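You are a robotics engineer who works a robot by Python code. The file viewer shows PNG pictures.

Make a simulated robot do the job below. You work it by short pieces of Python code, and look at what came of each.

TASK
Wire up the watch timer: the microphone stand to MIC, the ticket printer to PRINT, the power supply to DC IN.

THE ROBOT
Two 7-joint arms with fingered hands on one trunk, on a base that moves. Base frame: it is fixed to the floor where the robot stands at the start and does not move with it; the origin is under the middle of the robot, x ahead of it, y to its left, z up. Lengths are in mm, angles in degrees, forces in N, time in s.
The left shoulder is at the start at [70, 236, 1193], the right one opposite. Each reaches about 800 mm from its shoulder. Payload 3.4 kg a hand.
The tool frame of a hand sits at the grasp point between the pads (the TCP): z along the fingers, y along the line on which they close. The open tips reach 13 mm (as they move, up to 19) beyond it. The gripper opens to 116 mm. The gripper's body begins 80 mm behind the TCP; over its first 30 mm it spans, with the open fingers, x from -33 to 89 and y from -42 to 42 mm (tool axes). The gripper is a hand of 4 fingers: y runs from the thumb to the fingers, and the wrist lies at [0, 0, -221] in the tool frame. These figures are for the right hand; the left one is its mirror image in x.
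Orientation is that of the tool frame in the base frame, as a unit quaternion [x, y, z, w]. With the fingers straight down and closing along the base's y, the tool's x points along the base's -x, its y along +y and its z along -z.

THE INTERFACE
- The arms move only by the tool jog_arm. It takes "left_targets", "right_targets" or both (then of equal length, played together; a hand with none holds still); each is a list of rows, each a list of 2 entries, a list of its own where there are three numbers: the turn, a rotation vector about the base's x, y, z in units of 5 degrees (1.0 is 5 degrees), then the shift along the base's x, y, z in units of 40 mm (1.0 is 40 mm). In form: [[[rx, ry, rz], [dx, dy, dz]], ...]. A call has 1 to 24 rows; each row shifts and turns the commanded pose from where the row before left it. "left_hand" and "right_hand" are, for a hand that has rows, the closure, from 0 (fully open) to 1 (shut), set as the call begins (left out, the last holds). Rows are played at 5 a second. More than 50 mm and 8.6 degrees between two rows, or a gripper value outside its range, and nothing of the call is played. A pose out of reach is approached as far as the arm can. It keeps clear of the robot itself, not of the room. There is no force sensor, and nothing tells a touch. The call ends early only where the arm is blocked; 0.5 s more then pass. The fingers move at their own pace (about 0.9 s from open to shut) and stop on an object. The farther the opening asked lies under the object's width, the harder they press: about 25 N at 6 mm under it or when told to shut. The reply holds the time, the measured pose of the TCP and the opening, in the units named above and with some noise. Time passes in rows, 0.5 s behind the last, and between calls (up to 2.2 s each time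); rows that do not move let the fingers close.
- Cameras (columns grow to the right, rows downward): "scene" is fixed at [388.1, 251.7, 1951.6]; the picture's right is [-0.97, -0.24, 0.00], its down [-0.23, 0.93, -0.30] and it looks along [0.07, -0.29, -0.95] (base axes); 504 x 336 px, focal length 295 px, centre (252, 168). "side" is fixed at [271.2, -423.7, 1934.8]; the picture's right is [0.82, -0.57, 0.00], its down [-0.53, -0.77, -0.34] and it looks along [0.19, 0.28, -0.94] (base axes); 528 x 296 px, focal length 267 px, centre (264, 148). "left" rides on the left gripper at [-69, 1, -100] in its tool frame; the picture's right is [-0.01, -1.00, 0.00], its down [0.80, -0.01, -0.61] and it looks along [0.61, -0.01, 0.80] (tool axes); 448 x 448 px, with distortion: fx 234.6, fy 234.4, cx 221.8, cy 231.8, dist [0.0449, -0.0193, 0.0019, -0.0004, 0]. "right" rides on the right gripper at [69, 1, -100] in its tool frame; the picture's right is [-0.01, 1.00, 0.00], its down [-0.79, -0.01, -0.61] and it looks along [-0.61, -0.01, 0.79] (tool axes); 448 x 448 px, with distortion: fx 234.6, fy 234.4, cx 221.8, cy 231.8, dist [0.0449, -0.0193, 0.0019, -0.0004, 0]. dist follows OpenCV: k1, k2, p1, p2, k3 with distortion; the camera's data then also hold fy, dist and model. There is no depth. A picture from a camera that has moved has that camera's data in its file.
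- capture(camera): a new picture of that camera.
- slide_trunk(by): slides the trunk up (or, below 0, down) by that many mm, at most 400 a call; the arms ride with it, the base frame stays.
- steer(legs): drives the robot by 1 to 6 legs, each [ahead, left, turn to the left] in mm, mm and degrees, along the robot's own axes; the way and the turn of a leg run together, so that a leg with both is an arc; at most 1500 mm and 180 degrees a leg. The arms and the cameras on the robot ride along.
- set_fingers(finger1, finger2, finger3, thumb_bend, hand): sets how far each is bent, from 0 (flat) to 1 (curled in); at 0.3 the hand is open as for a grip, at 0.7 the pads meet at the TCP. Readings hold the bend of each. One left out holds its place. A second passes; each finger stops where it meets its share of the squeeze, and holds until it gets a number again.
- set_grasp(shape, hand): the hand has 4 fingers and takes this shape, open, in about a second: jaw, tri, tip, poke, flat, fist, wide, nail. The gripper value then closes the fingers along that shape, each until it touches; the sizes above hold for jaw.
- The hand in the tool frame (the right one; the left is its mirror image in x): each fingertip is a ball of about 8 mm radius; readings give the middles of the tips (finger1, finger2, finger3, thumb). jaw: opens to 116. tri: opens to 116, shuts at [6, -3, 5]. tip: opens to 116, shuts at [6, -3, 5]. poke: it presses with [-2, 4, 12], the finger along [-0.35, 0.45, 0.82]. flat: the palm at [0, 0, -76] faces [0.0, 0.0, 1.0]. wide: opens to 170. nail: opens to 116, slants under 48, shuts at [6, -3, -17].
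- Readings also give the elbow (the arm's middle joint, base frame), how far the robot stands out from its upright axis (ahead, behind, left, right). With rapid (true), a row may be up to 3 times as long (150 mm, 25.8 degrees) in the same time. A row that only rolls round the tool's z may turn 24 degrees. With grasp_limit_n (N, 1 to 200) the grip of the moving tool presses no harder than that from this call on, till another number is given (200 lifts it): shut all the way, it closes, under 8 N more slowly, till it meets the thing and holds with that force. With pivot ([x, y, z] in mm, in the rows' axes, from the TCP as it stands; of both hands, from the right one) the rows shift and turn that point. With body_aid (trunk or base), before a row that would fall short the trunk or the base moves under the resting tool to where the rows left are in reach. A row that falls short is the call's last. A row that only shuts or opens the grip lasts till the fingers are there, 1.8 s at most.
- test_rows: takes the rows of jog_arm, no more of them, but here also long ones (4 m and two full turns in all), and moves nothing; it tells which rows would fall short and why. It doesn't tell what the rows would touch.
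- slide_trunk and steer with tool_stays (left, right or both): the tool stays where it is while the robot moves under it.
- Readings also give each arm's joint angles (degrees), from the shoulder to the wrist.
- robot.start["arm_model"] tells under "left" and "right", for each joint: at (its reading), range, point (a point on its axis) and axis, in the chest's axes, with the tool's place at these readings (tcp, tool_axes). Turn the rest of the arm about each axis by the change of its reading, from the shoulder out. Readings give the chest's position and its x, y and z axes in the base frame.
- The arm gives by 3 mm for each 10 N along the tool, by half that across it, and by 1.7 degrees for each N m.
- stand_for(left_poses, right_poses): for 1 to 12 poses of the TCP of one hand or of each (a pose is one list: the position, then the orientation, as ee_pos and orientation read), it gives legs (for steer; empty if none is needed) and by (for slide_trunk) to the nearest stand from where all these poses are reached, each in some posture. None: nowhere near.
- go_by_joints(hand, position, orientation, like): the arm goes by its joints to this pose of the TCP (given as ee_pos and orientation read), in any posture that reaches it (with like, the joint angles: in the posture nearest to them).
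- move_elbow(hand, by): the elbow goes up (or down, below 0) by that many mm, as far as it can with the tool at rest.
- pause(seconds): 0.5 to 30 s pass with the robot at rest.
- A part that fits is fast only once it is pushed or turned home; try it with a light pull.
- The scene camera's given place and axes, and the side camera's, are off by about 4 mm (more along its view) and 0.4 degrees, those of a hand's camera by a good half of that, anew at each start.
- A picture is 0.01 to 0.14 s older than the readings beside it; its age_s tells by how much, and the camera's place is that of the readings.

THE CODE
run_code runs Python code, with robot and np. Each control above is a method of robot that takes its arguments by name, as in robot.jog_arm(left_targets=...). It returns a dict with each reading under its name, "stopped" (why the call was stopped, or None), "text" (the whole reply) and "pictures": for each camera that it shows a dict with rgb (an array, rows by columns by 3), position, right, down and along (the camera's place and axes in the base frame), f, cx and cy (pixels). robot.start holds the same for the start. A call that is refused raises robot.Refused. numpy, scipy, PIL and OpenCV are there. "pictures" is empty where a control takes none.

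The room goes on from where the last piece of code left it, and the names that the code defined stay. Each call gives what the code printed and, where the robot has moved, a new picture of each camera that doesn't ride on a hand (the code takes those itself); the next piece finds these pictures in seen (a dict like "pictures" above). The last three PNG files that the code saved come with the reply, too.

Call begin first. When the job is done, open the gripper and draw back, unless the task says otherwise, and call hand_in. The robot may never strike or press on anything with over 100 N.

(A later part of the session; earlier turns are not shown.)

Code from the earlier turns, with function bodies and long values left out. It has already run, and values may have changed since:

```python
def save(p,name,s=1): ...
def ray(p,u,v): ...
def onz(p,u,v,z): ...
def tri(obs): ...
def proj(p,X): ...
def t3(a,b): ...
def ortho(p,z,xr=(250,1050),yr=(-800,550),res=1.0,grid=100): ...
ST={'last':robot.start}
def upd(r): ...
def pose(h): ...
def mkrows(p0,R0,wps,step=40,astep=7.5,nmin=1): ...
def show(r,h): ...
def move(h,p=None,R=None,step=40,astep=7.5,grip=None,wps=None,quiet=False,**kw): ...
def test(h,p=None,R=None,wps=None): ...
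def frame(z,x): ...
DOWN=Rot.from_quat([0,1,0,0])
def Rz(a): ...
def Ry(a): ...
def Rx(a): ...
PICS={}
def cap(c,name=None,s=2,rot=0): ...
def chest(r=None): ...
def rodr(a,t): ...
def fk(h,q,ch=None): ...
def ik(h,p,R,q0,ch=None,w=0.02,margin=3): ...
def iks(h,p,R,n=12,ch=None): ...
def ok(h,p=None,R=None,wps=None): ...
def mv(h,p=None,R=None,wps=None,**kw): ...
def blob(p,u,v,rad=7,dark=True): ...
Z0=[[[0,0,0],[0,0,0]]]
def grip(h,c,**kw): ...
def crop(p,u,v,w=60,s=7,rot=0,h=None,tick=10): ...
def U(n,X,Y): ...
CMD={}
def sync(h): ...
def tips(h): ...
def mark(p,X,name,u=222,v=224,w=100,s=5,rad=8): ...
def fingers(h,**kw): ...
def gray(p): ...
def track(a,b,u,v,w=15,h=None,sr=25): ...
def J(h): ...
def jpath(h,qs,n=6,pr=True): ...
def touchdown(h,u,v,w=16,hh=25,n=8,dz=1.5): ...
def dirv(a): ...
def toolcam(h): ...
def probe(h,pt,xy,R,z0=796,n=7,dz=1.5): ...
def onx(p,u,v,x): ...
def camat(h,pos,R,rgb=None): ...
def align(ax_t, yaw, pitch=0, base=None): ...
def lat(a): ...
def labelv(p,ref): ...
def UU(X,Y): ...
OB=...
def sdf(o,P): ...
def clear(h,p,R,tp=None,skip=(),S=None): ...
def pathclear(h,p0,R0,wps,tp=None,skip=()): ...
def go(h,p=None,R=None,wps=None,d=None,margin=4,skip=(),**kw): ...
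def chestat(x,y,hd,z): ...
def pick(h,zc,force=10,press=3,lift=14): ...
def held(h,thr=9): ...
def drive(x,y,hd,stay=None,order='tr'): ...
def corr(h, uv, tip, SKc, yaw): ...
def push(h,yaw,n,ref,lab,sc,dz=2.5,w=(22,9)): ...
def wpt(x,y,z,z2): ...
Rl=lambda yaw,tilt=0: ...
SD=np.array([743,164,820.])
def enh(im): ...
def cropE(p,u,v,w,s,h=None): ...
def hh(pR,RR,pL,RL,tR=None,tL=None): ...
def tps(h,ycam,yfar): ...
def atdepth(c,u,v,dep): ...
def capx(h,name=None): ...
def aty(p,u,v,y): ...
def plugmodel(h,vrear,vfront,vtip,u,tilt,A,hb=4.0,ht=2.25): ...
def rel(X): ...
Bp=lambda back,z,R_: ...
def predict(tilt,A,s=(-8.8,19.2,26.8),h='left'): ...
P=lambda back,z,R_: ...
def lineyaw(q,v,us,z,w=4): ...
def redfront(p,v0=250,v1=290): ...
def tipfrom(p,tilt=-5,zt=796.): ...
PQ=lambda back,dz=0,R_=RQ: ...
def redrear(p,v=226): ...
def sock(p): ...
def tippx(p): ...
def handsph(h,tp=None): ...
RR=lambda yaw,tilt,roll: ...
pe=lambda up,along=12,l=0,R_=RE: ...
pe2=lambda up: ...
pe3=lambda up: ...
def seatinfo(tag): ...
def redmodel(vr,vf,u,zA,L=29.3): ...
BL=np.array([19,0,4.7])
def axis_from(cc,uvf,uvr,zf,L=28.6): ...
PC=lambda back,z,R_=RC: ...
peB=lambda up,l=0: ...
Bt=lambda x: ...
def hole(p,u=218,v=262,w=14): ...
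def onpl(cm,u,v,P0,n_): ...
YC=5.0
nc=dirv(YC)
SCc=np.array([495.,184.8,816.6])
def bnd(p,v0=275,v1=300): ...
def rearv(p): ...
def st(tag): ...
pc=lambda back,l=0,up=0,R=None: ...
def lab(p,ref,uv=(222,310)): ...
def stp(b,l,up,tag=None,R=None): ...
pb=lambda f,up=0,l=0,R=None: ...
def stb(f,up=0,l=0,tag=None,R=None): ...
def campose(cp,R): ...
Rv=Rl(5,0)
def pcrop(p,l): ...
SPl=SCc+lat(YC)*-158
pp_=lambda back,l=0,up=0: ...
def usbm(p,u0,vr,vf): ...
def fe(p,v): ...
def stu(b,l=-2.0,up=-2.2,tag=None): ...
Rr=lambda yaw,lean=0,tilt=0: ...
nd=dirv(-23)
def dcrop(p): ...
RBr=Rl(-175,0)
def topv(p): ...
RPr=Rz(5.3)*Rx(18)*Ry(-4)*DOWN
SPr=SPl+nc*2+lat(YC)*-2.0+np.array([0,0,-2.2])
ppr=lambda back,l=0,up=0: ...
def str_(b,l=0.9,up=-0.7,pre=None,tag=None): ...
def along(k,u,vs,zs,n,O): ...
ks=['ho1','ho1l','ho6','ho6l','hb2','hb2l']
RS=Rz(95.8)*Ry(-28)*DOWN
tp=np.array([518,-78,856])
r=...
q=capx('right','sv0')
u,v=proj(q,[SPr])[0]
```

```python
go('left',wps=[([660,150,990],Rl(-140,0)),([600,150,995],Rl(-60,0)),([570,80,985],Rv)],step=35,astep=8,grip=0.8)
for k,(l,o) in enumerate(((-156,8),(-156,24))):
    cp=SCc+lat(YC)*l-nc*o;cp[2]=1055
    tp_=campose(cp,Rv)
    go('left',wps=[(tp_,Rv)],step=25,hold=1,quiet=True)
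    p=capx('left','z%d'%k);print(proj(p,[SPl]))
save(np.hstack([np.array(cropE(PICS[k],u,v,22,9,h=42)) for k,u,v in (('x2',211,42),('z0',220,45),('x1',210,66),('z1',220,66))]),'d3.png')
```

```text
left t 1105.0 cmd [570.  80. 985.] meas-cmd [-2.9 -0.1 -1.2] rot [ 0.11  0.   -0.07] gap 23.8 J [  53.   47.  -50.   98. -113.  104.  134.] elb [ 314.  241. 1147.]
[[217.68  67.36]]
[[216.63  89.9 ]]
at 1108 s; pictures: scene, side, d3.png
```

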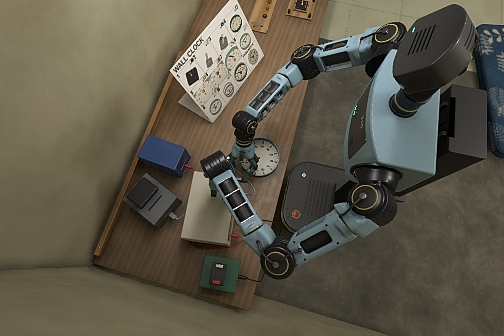

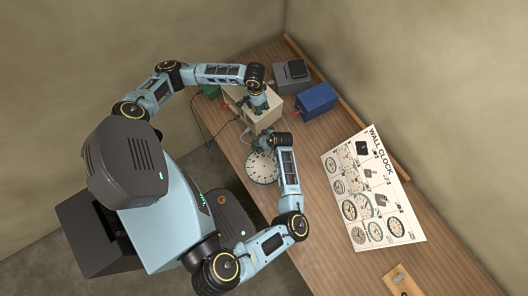

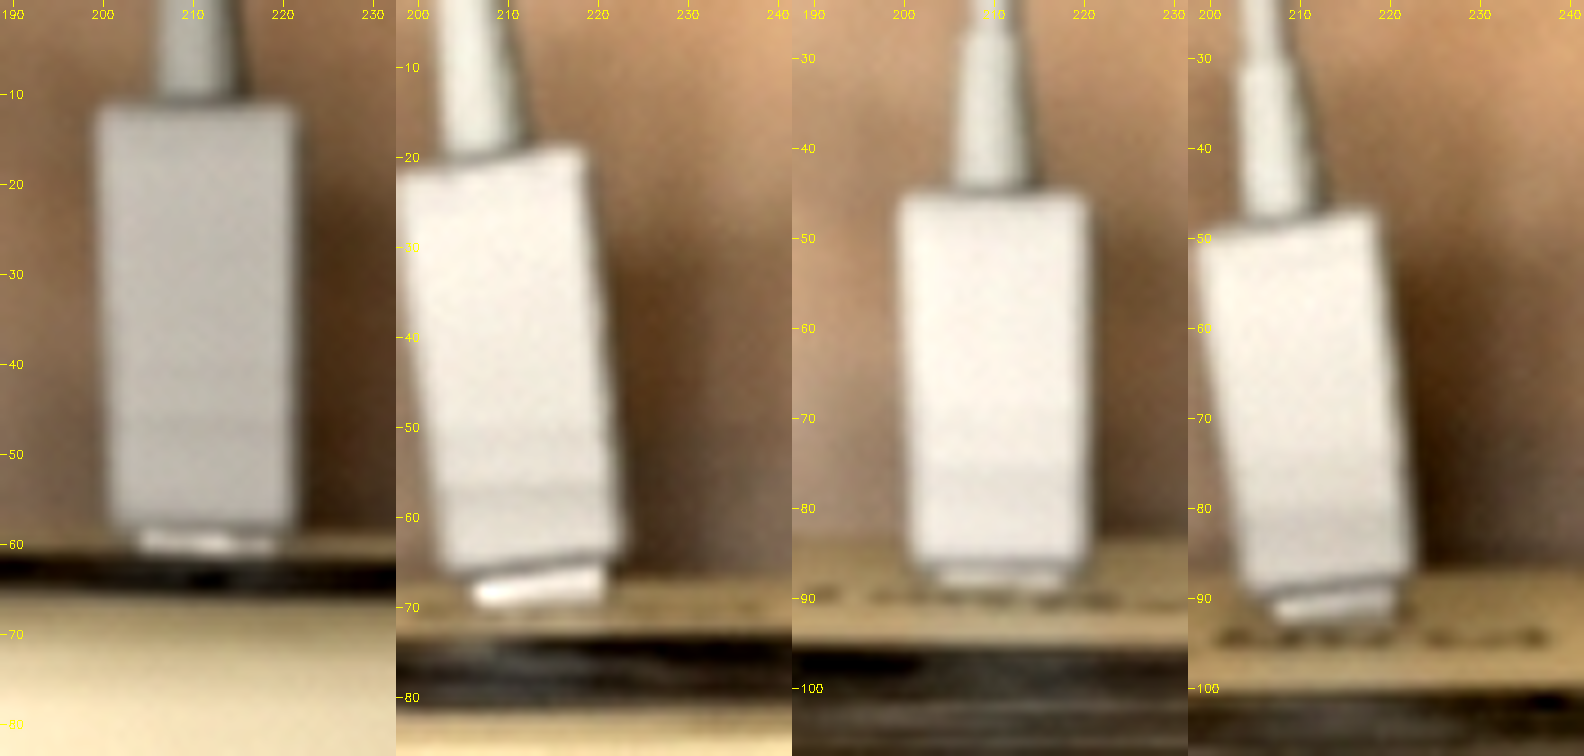

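```python
print(along('z0',213,[20.3,65.3,69.6,66.8],[822.5,822.5,821,781],nc,SPl),along('z1',213,[48.3,88.4,92.5,87.2],[822.5,822.5,821,781],nc,SPl))
print([(onz(PICS[k],u,v,821)-SPl)@lat(YC) for k,u,v in(('z0',213.4,69),('z1',213.7,92))])
YP=5.9;npp=dirv(YP);RP=Rl(YP,4)
SP2=SPl+nc*2.5+lat(YC)*-2.3;SP2[2]=818.3
pp2=lambda back,l=0,up=0:SP2-npp*back+lat(YP)*l+np.array([0,0,up])-RP.apply(BL)
go('left',wps=[([500,35,985],Rv),(pp2(40,0,150),RP)],step=25,grip=0.76)
go('left',wps=[(pp2(30,-1,45),RP)],step=22,hold=1)
go('left',wps=[(pp2(20,-1.5,14),RP)],step=10,hold=1,skip=('timer',))
p=capx('left','m0');q=capx('right','m0r')
print(proj(camat('left',*p['cmd']),[SP2+[0,0,4]-npp*2.5,SP2+[0,0,4]-npp*29]))
save(np.hstack([np.array(cropE(p,220,235,42,8,h=50)),np.array(cropE(q,240,245,42,8,h=50))]),'d4.png')
```

```text
[-28.03, -1.4, 1.49, 1.46] [-27.73, -1.32, 1.84, 2.31]
[np.float64(-3.498317073931063), np.float64(-2.505812543807048)]
left t 1109.5 cmd [452.49  19.23 971.66] meas-cmd [-2.59  1.77 -1.16] rot [-0.09  0.09 -0.05] gap 28.2 J [  41.   55.  -50.  130. -116.  102.  157.] elb [ 271.  270. 1133.]
left t 1111.2 cmd [462.54  19.27 866.66] meas-cmd [-1.14 -0.77 -1.36] rot [-0.08 -0.02 -0.17] gap 28.3 J [  33.   52.  -58.  118. -130.   88.  152.] elb [ 256.  259. 1105.]
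left t 1112.6 cmd [472.54  19.8  835.66] meas-cmd [-0.74  0.    0.34] rot [-0.08 -0.14 -0.17] gap 28.3 J [  32.   49.  -60.  112. -132.   84.  150.] elb [ 258.  245. 1091.]
[[221.8  251.47]
 [222.12 221.26]]
at 1113 s; pictures: scene, side, d4.png
```

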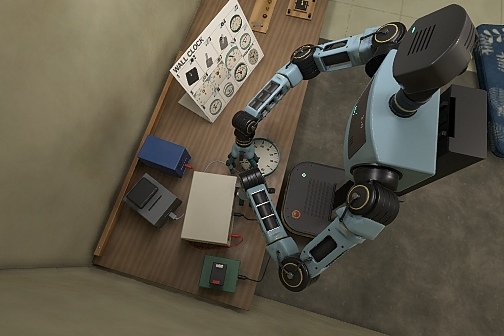

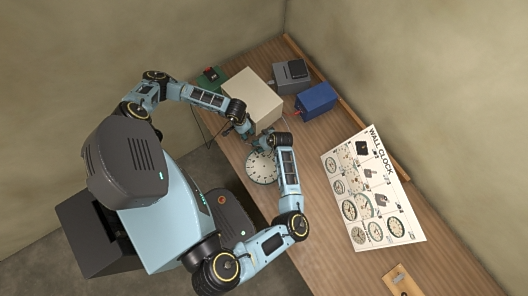

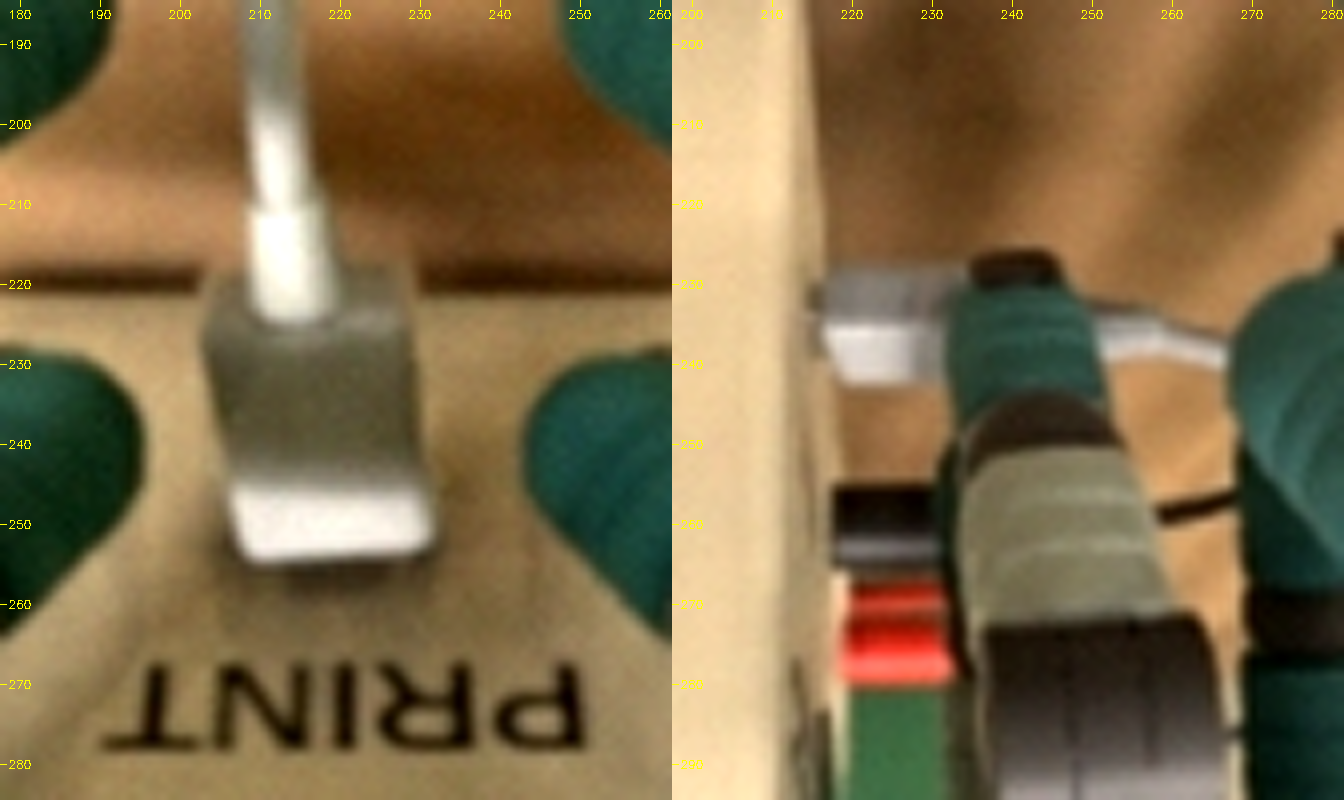

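```python
tp3=np.array(ST['last']['left_fingertips']);Pl,Rl_=CMD['left']
ball=Pl+Rl_.apply(tp3[1]);ball2=Pl+Rl_.apply(tp3[2]);print(ball,ball2)
near=ball if ball[1]<ball2[1] else ball2
b=proj(q,[near])[0];dep=(near-q['position'])@q['along'];print('ball px',b,'radius px',8*234.4/dep)
for z in (816,818,820,822):
    X=SP2-npp*20+lat(YP)*(-8-2.2);X[2]=z;print(z,proj(q,[X])[0])
save(np.hstack([np.array(cropE('sv0',240,236,28,14,h=22)),np.array(cropE(q,240,236,28,14,h=22))]),'d5.png')
```

```text
[495.27   0.53 833.1 ] [488.9   43.5  831.96]
ball px [236.16 235.99] radius px 9.810742380513704
816 [236.45 224.09]
818 [236.51 226.1 ]
820 [236.57 228.13]
822 [236.64 230.18]
at 1113 s; pictures: d5.png
```

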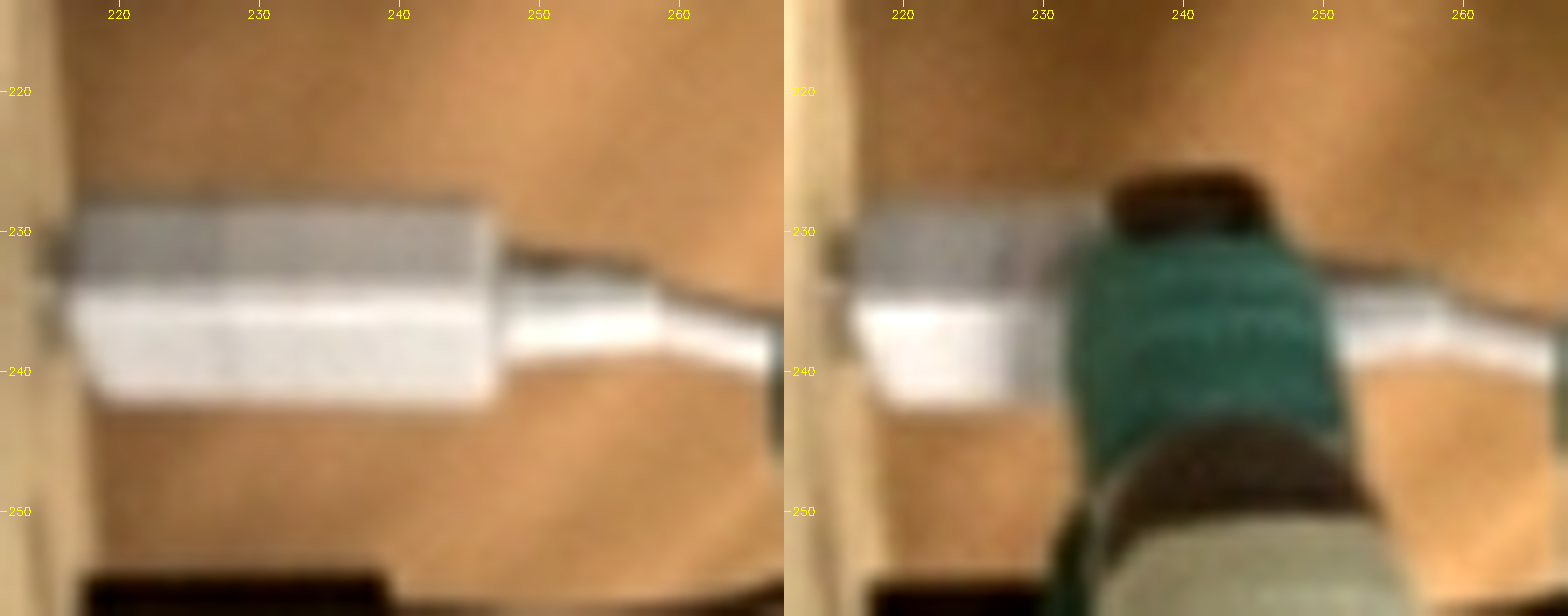

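```python
q=PICS['sv0']
g=gray(q);a=q['rgb'].astype(float)
print(np.round(g[222:285,221:225].mean(1)).astype(int).tolist())
for nm,l,v in(('PRINT',-160.5,235.2),('MIC',-80,259.6),('DC',1,274.2)):
    out=[]
    for z in (816,820,824):
        X=SCc+lat(YP)*l-npp*5;X[2]=z;out.append(proj(q,[X])[0][1])
    print(nm,np.round(out,1),np.interp(v,out,(816,820,824)))
save(np.array(cropE(q,235,255,30,14,h=34)),'d6.png')
# front views of the three sockets
p=PICS['g6'];save(np.array(cropE(p,165,180,90,8,h=35)),'d7.png')
```

```text
[72, 72, 72, 74, 73, 70, 70, 82, 84, 82, 82, 84, 99, 116, 128, 125, 123, 122, 124, 121, 100, 72, 67, 68, 68, 70, 70, 71, 70, 70, 68, 68, 60, 31, 18, 22, 26, 30, 37, 55, 82, 89, 62, 46, 49, 48, 42, 51, 63, 51, 42, 42, 53, 65, 84, 104, 94, 78, 58, 48, 48, 49, 49]
PRINT [229.  232.9 236.9] 822.3227273940829
MIC [256.2 259.3 262.4] 820.4032427697006
DC [272.6 275.2 277.7] 818.4614858114415
at 1113 s; pictures: d6.png, d7.png
```

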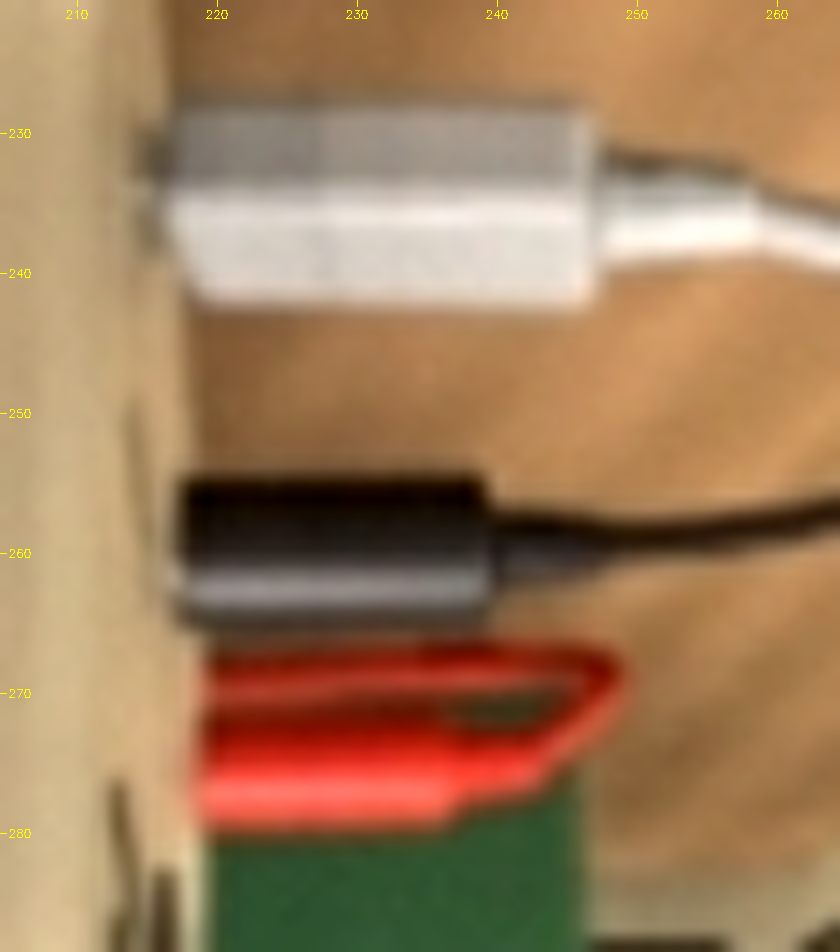

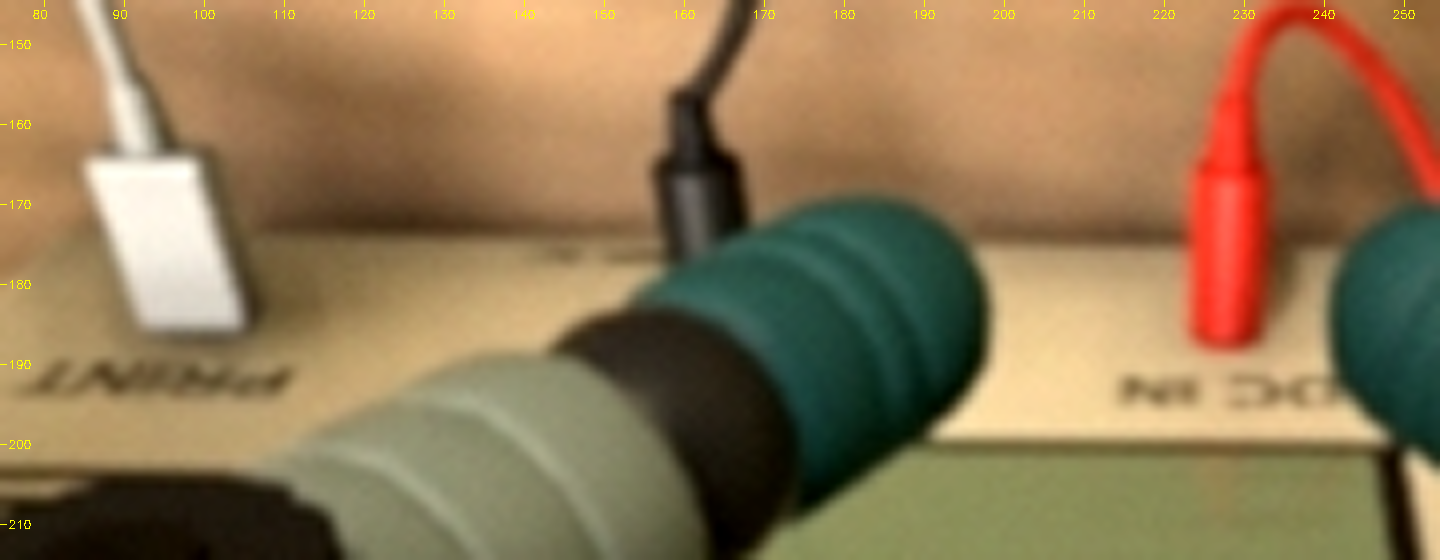

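```python
go('left',wps=[(pp2(19,-3.0,3.0),RP)],step=6,hold=1,skip=('timer',),check=False)
def two(tag):
    p=capx('left',tag);q=capx('right',tag+'r')
    return np.vstack([np.array(cropE(p,220,250,32,7,h=48)),np.array(cropE(q,238,236,32,7,h=22))])
ims=[two('m1')]
grip('left',1.0,grasp_limit_n=6)
ims.append(two('m2'))
upd(robot.jog_arm(left_targets=Z0*2,left_hand=1.0,grasp_limit_n=16));print(ST['last']['left_fingertips'])
ims.append(two('m3'))
save(np.hstack(ims),'d8.png')
```

```text
left t 1113.4 cmd [473.69  18.41 824.66] meas-cmd [-1.89 -1.11 -0.76] rot [-0.08 -0.14 -0.17] gap 28.3 J [  31.   48.  -60.  111. -134.   83.  150.] elb [ 256.  245. 1090.]
left grip 1.0 gap 0.0 [0.7, 0.66, 0.66, 0.7] [[-19.5, 7.0, 6.5], [19.5, 13.8, 4.3], [18.8, -15.9, 4.2], [-18.2, -5.8, 5.6]]
[[-18.7, 6.2, 4.7], [18.7, 12.9, 4.2], [18.8, -13.9, 4.5], [-18.0, -5.5, 5.3]]
at 1116 s; pictures: scene, side, d8.png
```

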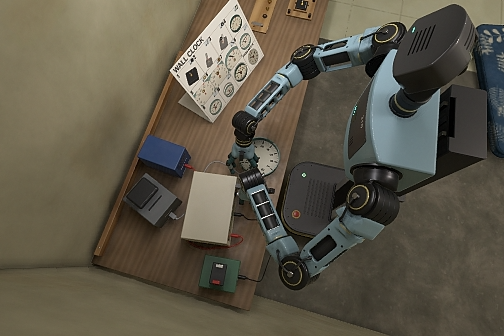

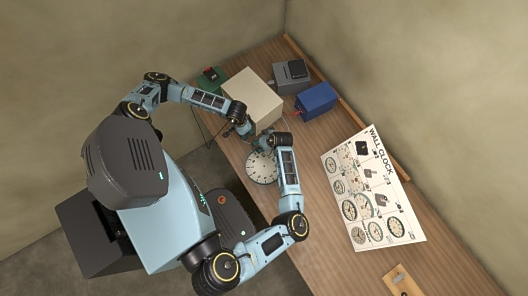

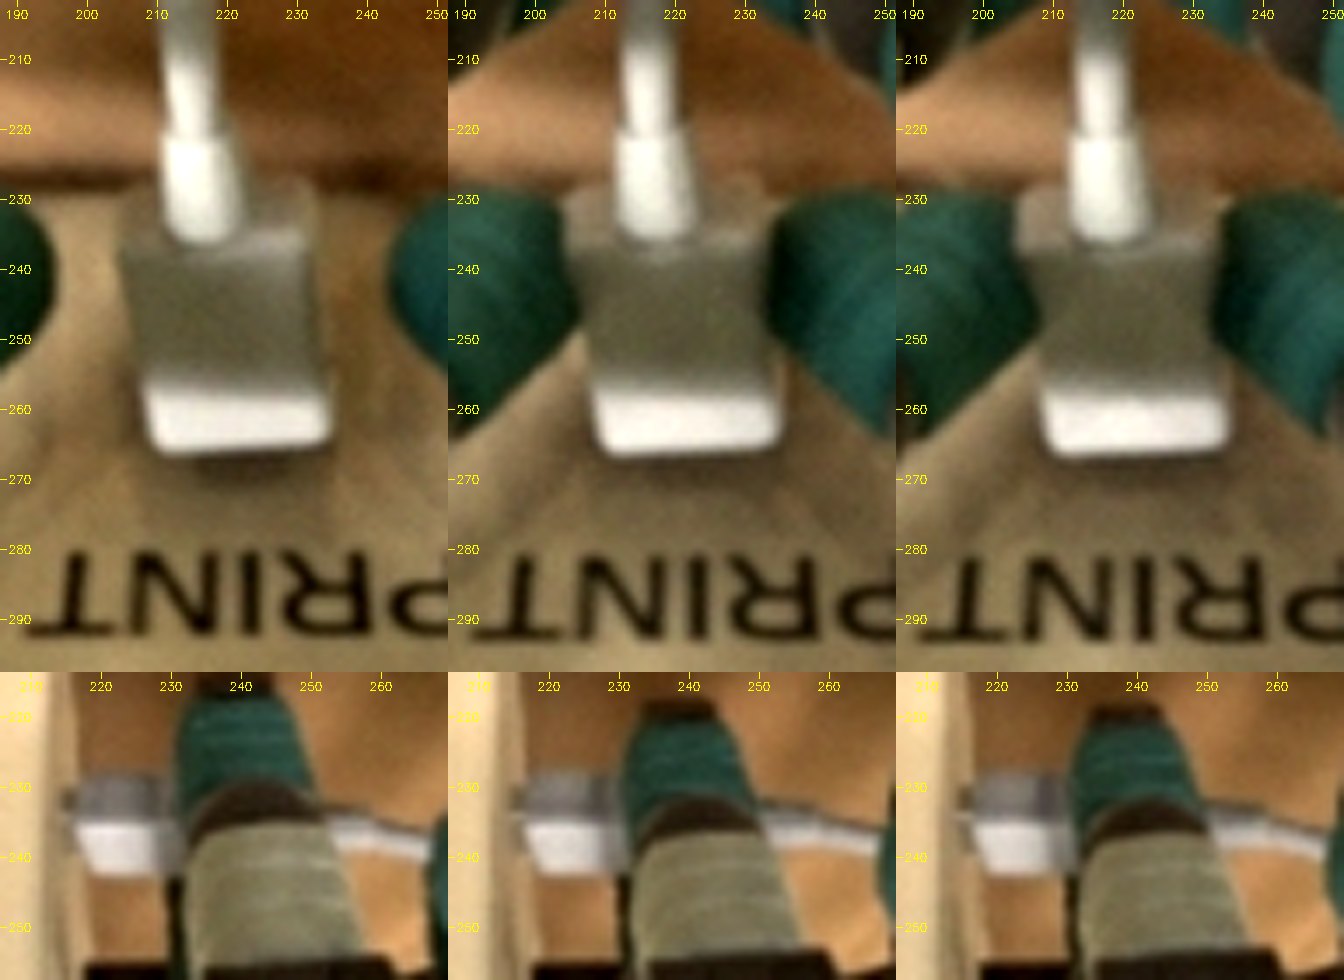

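```python
REFL=PICS['m3'];REFS=PICS['m3r'];s0=cap('scene')
def yawpx(p):
    g=gray(p);o=[]
    for u0 in (212,229):
        c=g[258:274,u0-2:u0+3].mean(1);d=-np.diff(c);k=d.argmax();w=np.clip(d[max(0,k-1):k+2],0,None);o.append(258.5+(w*np.arange(max(0,k-1),max(0,k-1)+len(w))).sum()/w.sum())
    return np.array(o)
def stv(b,l,up,tag='mm'):
    go('left',p=pp2(b,l,up),R=RP,step=4,hold=1,skip=('timer',),check=False,quiet=True)
    im=two(tag);p=PICS[tag];q=PICS[tag+'r'];dl,c=track(REFL,p,221,287,28,8,12);f=yawpx(p)
    dp,c1=track(REFS,q,222,236,5,9,6);dm,c2=track(REFS,q,220,259,6,7,6);s1=cap('scene')
    print((b,l,up),'front',f.round(2),'label',dl.round(2),'lab-front',round(287+dl[1]-f.mean(),2),'side plug',dp.round(2),'mic',dm.round(2),'meas',p['meas'][0]-CMD['left'][0],'timer',track(s0,s1,195,173,8,8,5)[0].round(2))
    return im
print(yawpx(REFL),287-yawpx(REFL).mean())
ims=[stv(19,-1.8,2.2),stv(17,-1.6,2.0),stv(15,-1.6,2.0)]
save(np.hstack(ims),'d9.png')
```

```text
[266.32 265.65] 21.014076042309227
(19, -1.8, 2.2) front [266.46 266.22] label [-1.3   0.41] lab-front 21.07 side plug [0.04 0.02] mic [-0.04 -0.06] meas [-2.37 -0.4  -0.36] timer [-0.02  0.01]
(17, -1.6, 2.0) front [266.33 265.76] label [-1.86  0.34] lab-front 21.29 side plug [-0.04  0.02] mic [-0.14 -0.09] meas [-4.14 -0.31 -0.16] timer [-0.02  0.01]
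(15, -1.6, 2.0) front [266.48 266.18] label [-1.38  0.97] lab-front 21.64 side plug [-1.07 -0.73] mic [-0.58 -0.31] meas [-4.63 -1.21  0.24] timer [-0.02  0.01]
at 1118 s; pictures: scene, side, d9.png
```

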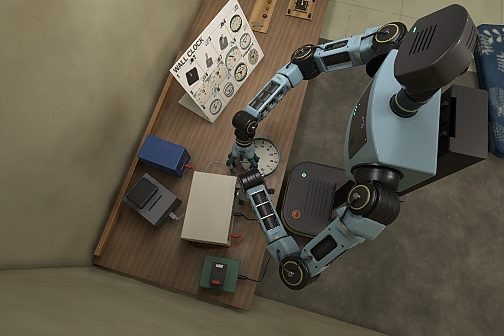

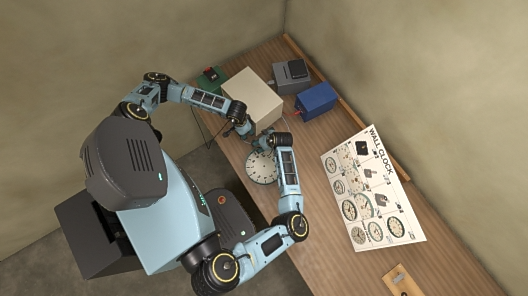

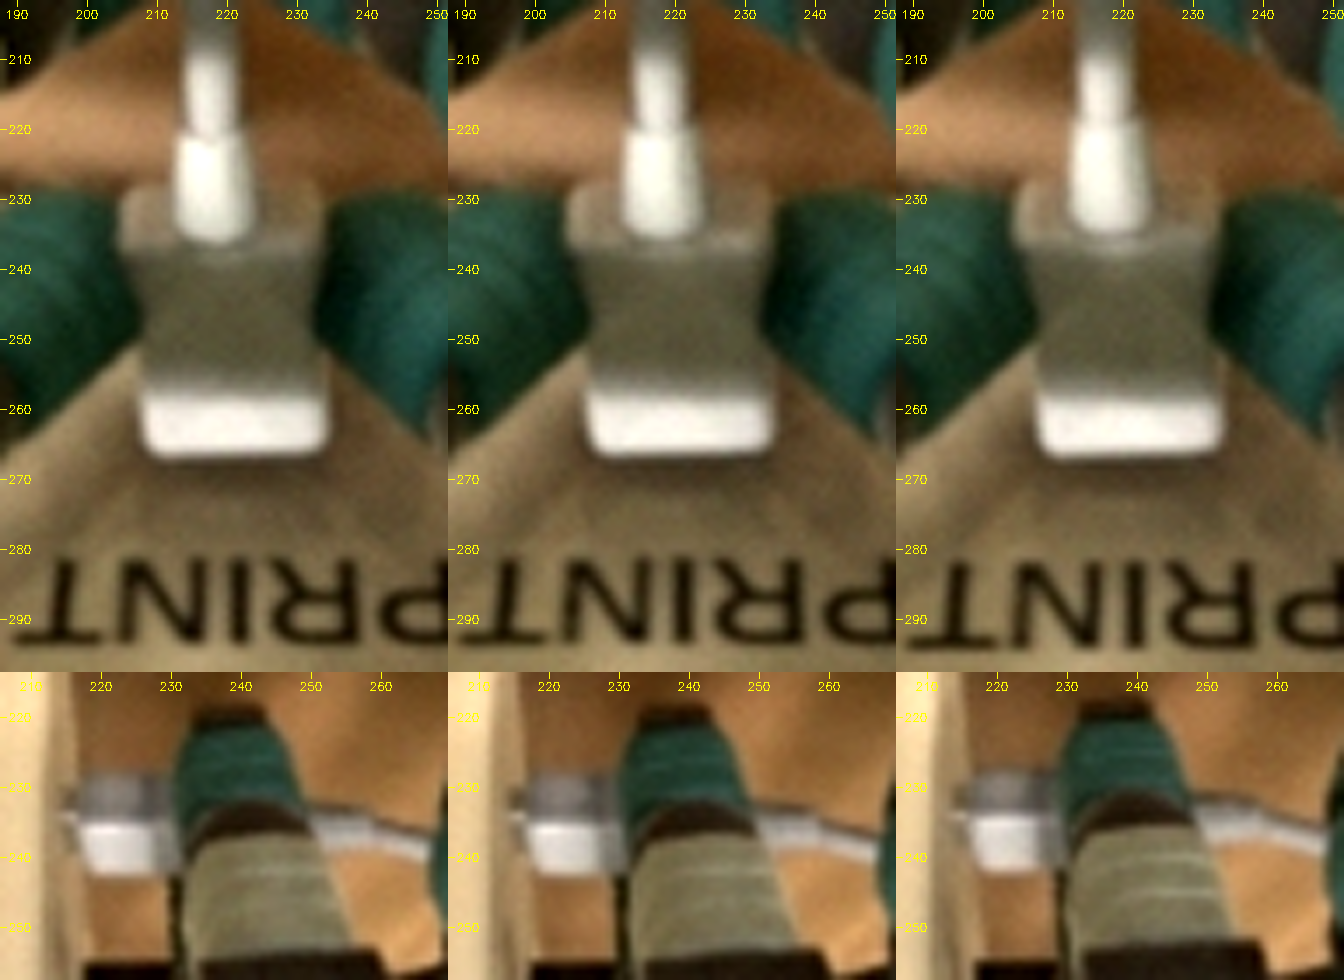

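```python
def sidegap(q):
    g=gray(q)
    def e(prof,o,s):
        d=np.diff(prof)*s;k=d.argmax();w=np.clip(d[max(0,k-1):k+2],0,None);return o+0.5+(w*np.arange(max(0,k-1),max(0,k-1)+len(w))).sum()/w.sum()
    f1=e(g[214:224,208:222].mean(0),208,-1);f2=e(g[246:251,209:223].mean(0),209,-1)
    r=e(g[255:260,232:246].mean(0),232,1) 
    pl=e(g[237:241,211:222].mean(0),211,1)
    return np.round([f1,f2,pl,pl-(f1*0.33+f2*0.67)],2)
print([sidegap(PICS[k]) for k in('sv0','m3r','mmr')])
ims=[]
for b in (13.5,12,10.5):
    ims.append(stv(b,-1.4,2.0));print(sidegap(PICS['mmr']))
    if np.abs(track(s0,cap('scene'),195,173,8,8,5)[0]).max()>0.2:break
save(np.hstack(ims),'e1.png')
```

```text
[array([215.63, 217.71, 217.4 ,   0.37]), array([212.34, 211.39, 217.4 ,   5.69]), array([211.34, 210.37, 216.67,   5.97])]
(13.5, -1.4, 2.0) front [266.24 265.49] label [-1.09 -0.8 ] lab-front 20.33 side plug [-2.29 -0.59] mic [-0.55 -0.3 ] meas [-5.4  -0.87 -1.06] timer [-0.02  0.01]
[215.32 210.23 215.49   3.58]
(12, -1.4, 2.0) front [266.2  265.46] label [-1.31 -1.44] lab-front 19.73 side plug [-3.16 -0.61] mic [-0.55 -0.31] meas [-6.09 -1.02 -0.36] timer [-0.02  0.01]
[211.41 210.2  214.84   4.24]
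(10.5, -1.4, 2.0) front [265.66 265.36] label [-1.9  -1.67] lab-front 19.83 side plug [-3.98 -0.77] mic [-0.74 -0.31] meas [-7.28 -1.07  0.34] timer [-0.02  0.01]
[210.74 210.3  214.65   4.2 ]
at 1119 s; pictures: scene, side, e1.png
```

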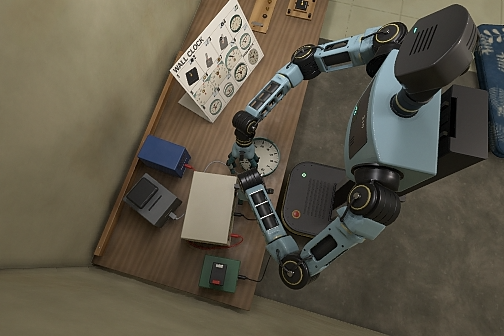

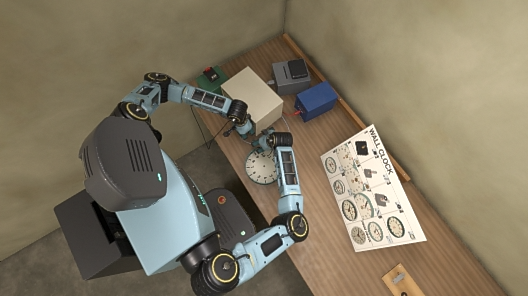

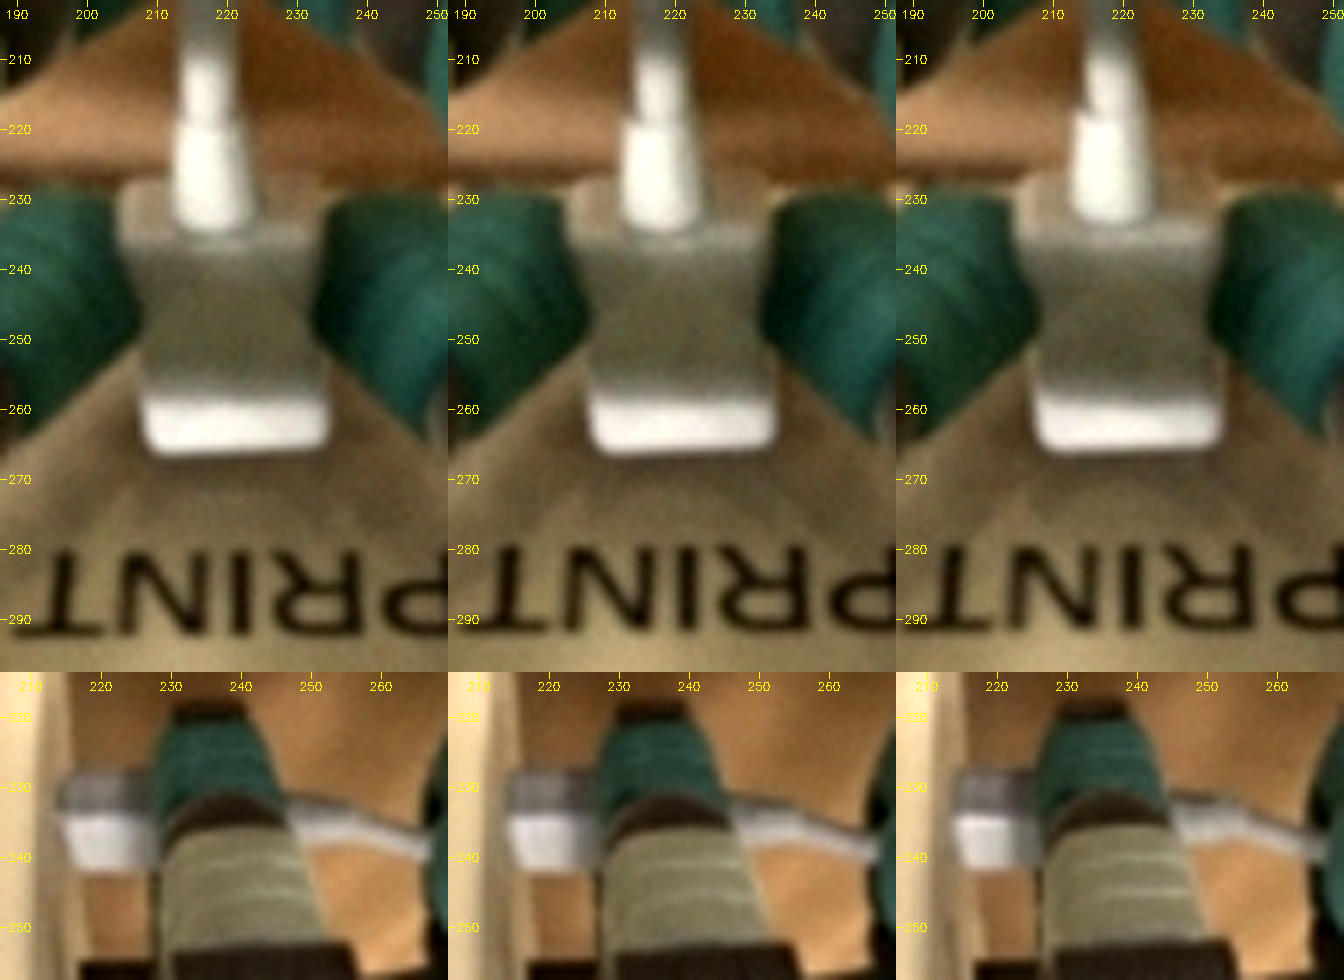

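```python
ims=[]
for b,l,up in ((9.2,-1.4,2.0),(8.0,-1.4,2.0)):
    ims.append(stv(b,l,up));print(sidegap(PICS['mmr']))
    if np.abs(track(s0,cap('scene'),195,173,8,8,5)[0]).max()>0.2:break
save(np.hstack(ims),'e2.png')
save(np.hstack([np.array(cropE(k,220,240,14,22,h=22)) for k in('sv0','mmr')]),'e3.png')
```

```text
(9.2, -1.4, 2.0) front [265.52 265.33] label [-2.96 -1.91] lab-front 19.67 side plug [-5.09 -0.73] mic [-1.28 -0.39] meas [-7.07 -0.41 -0.66] timer [-0.14 -0.  ]
[210.14 209.79 213.69   3.79]
(8.0, -1.4, 2.0) front [264.82 264.73] label [-3.22 -2.49] lab-front 19.74 side plug [-6.   -0.66] mic [-1.67 -0.46] meas [-6.87 -1.03 -0.66] timer [-0.43 -0.05]
[214.24 216.91 212.73  -3.3 ]
at 1121 s; pictures: scene, side, e2.png, e3.png
```

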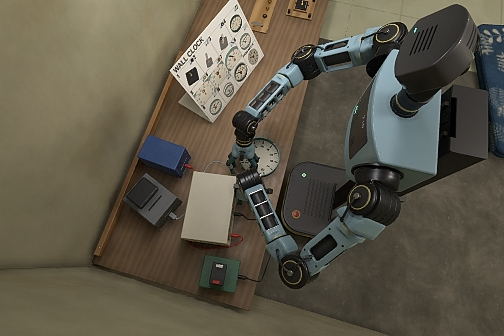

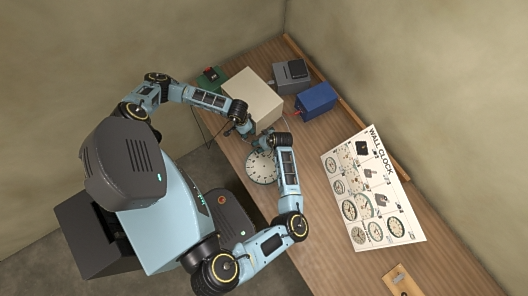

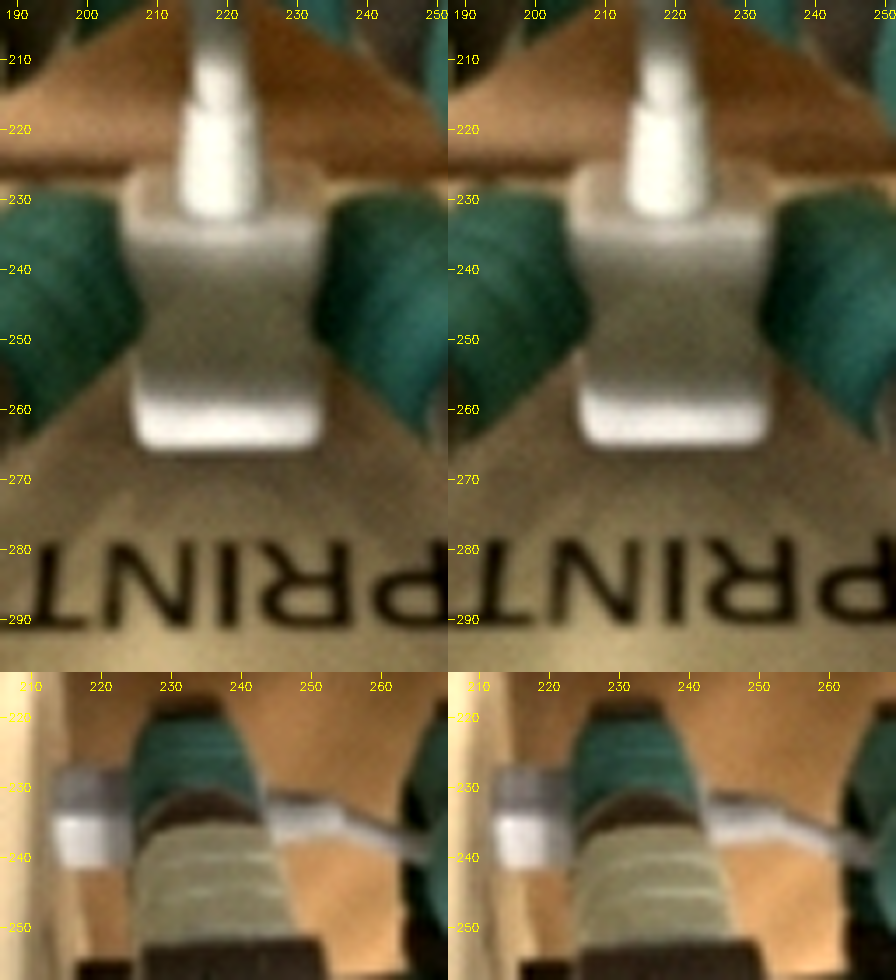

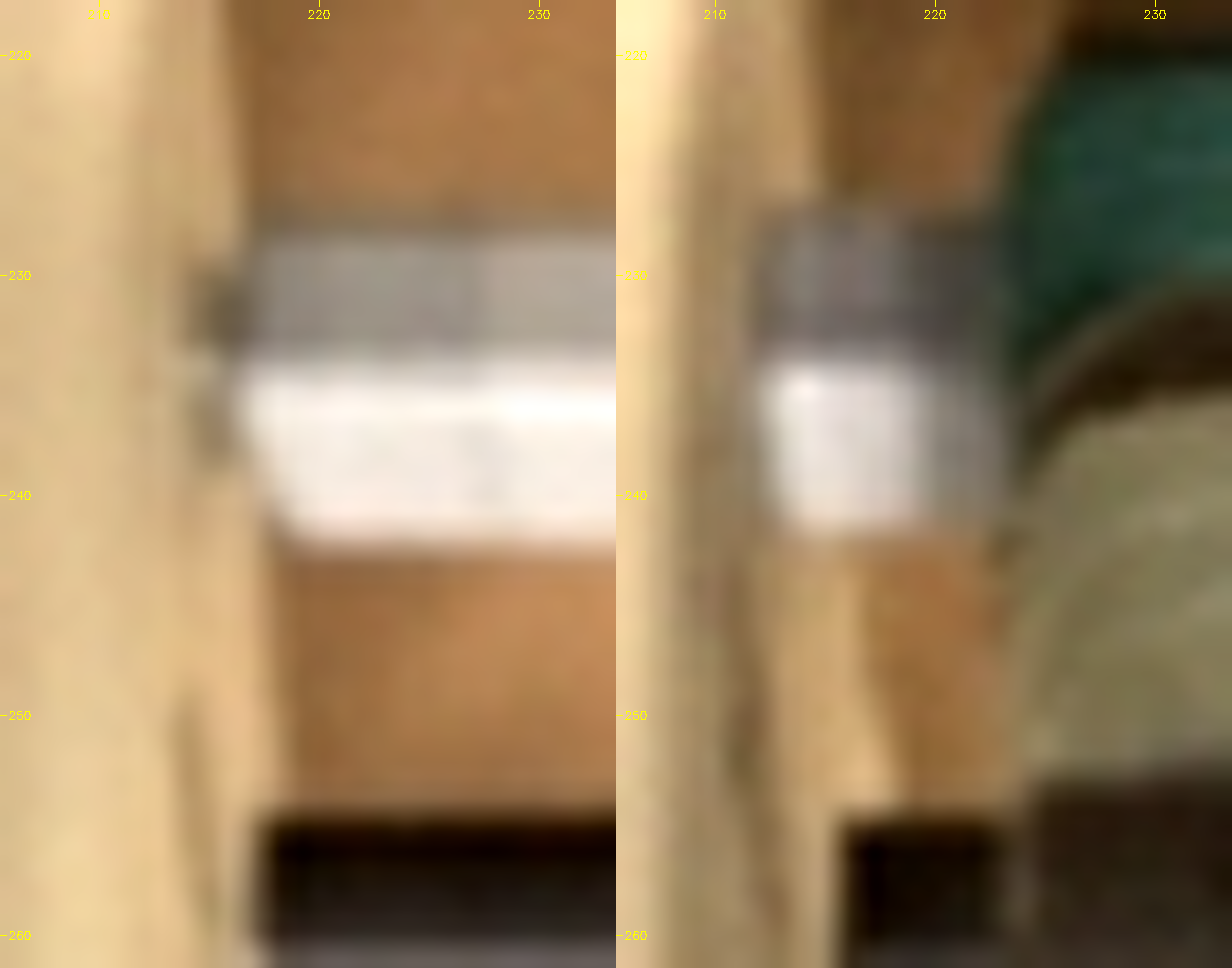

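```python
ims=[stv(13,-1.6,2.0),stv(16,-1.6,2.0),stv(18,-1.6,2.0),stv(11,-1.6,2.0),stv(14,-1.6,2.0)]
grip('left',0.76,grasp_limit_n=200)
ims.append(two('m9'))
save(np.hstack(ims[1:]),'e4.png')
go('left',wps=[(pp2(22,-1.6,30),RP),(pp2(35,-1.6,160),RP)],step=18,skip=('timer',))
q=capx('right','sv1')
for k,(l,o) in enumerate(((-156,4),(-156,20))):
    cp=SCc+lat(YC)*l-nc*o;cp[2]=1055
    tp_=campose(cp,Rv)
    go('left',wps=[(tp_+[-40*(k==0),0,20*(k==0)],Rv),(tp_,Rv)],step=25,hold=1,quiet=True)
    p=capx('left','zz%d'%k)
save(np.hstack([np.array(cropE(PICS[k],u,v,22,9,h=42)) for k,u,v in (('x2',211,42),('zz0',214,45),('x1',210,66),('zz1',214,66))]),'e5.png')
save(np.hstack([np.array(cropE(k,232,245,28,14,h=26)) for k in('sv0','sv1')]),'e6.png')
```

```text
(13, -1.6, 2.0) front [265.63 265.5 ] label [-2.92 -1.81] lab-front 19.63 side plug [-4.37 -0.4 ] mic [-0.68 -0.19] meas [-4.62 -0.32 -0.96] timer [-0.43 -0.04]
(16, -1.6, 2.0) front [266.26 265.8 ] label [-3.07 -1.44] lab-front 19.52 side plug [-3.8  -0.18] mic [-0.44 -0.07] meas [ 1.57 -0.31 -0.06] timer [-0.43 -0.05]
(18, -1.6, 2.0) front [266.33 266.24] label [-3.24 -1.21] lab-front 19.51 side plug [-3.47  0.12] mic [-0.28  0.04] meas [ 3.06 -0.    0.14] timer [-0.43 -0.05]
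(11, -1.6, 2.0) front [265.59 265.45] label [-3.05 -2.01] lab-front 19.47 side plug [-5.07 -0.66] mic [-1.58 -0.34] meas [-3.1  -0.72  0.34] timer [-0.43 -0.04]
(14, -1.6, 2.0) front [265.66 265.53] label [-3.13 -1.92] lab-front 19.49 side plug [-4.31 -0.1 ] mic [-0.87 -0.07] meas [-0.32 -0.42  0.34] timer [-0.42 -0.04]
left grip 0.76 gap 28.1 [0.6, 0.6, 0.6, 0.6] [[-18.6, 23.3, 5.6], [19.0, 22.4, 5.5], [18.8, -22.3, 5.1], [-18.6, -22.1, 4.9]]
left t 1127.2 cmd [457.63  18.16 981.66] meas-cmd [-3.13 -0.86  0.54] rot [-0.08 -0.14 -0.05] gap 27.2 J [  43.   54.  -50.  129. -115.  104.  158.] elb [ 276.  264. 1133.]
at 1130 s; pictures: scene, side, e5.png, e6.png
```

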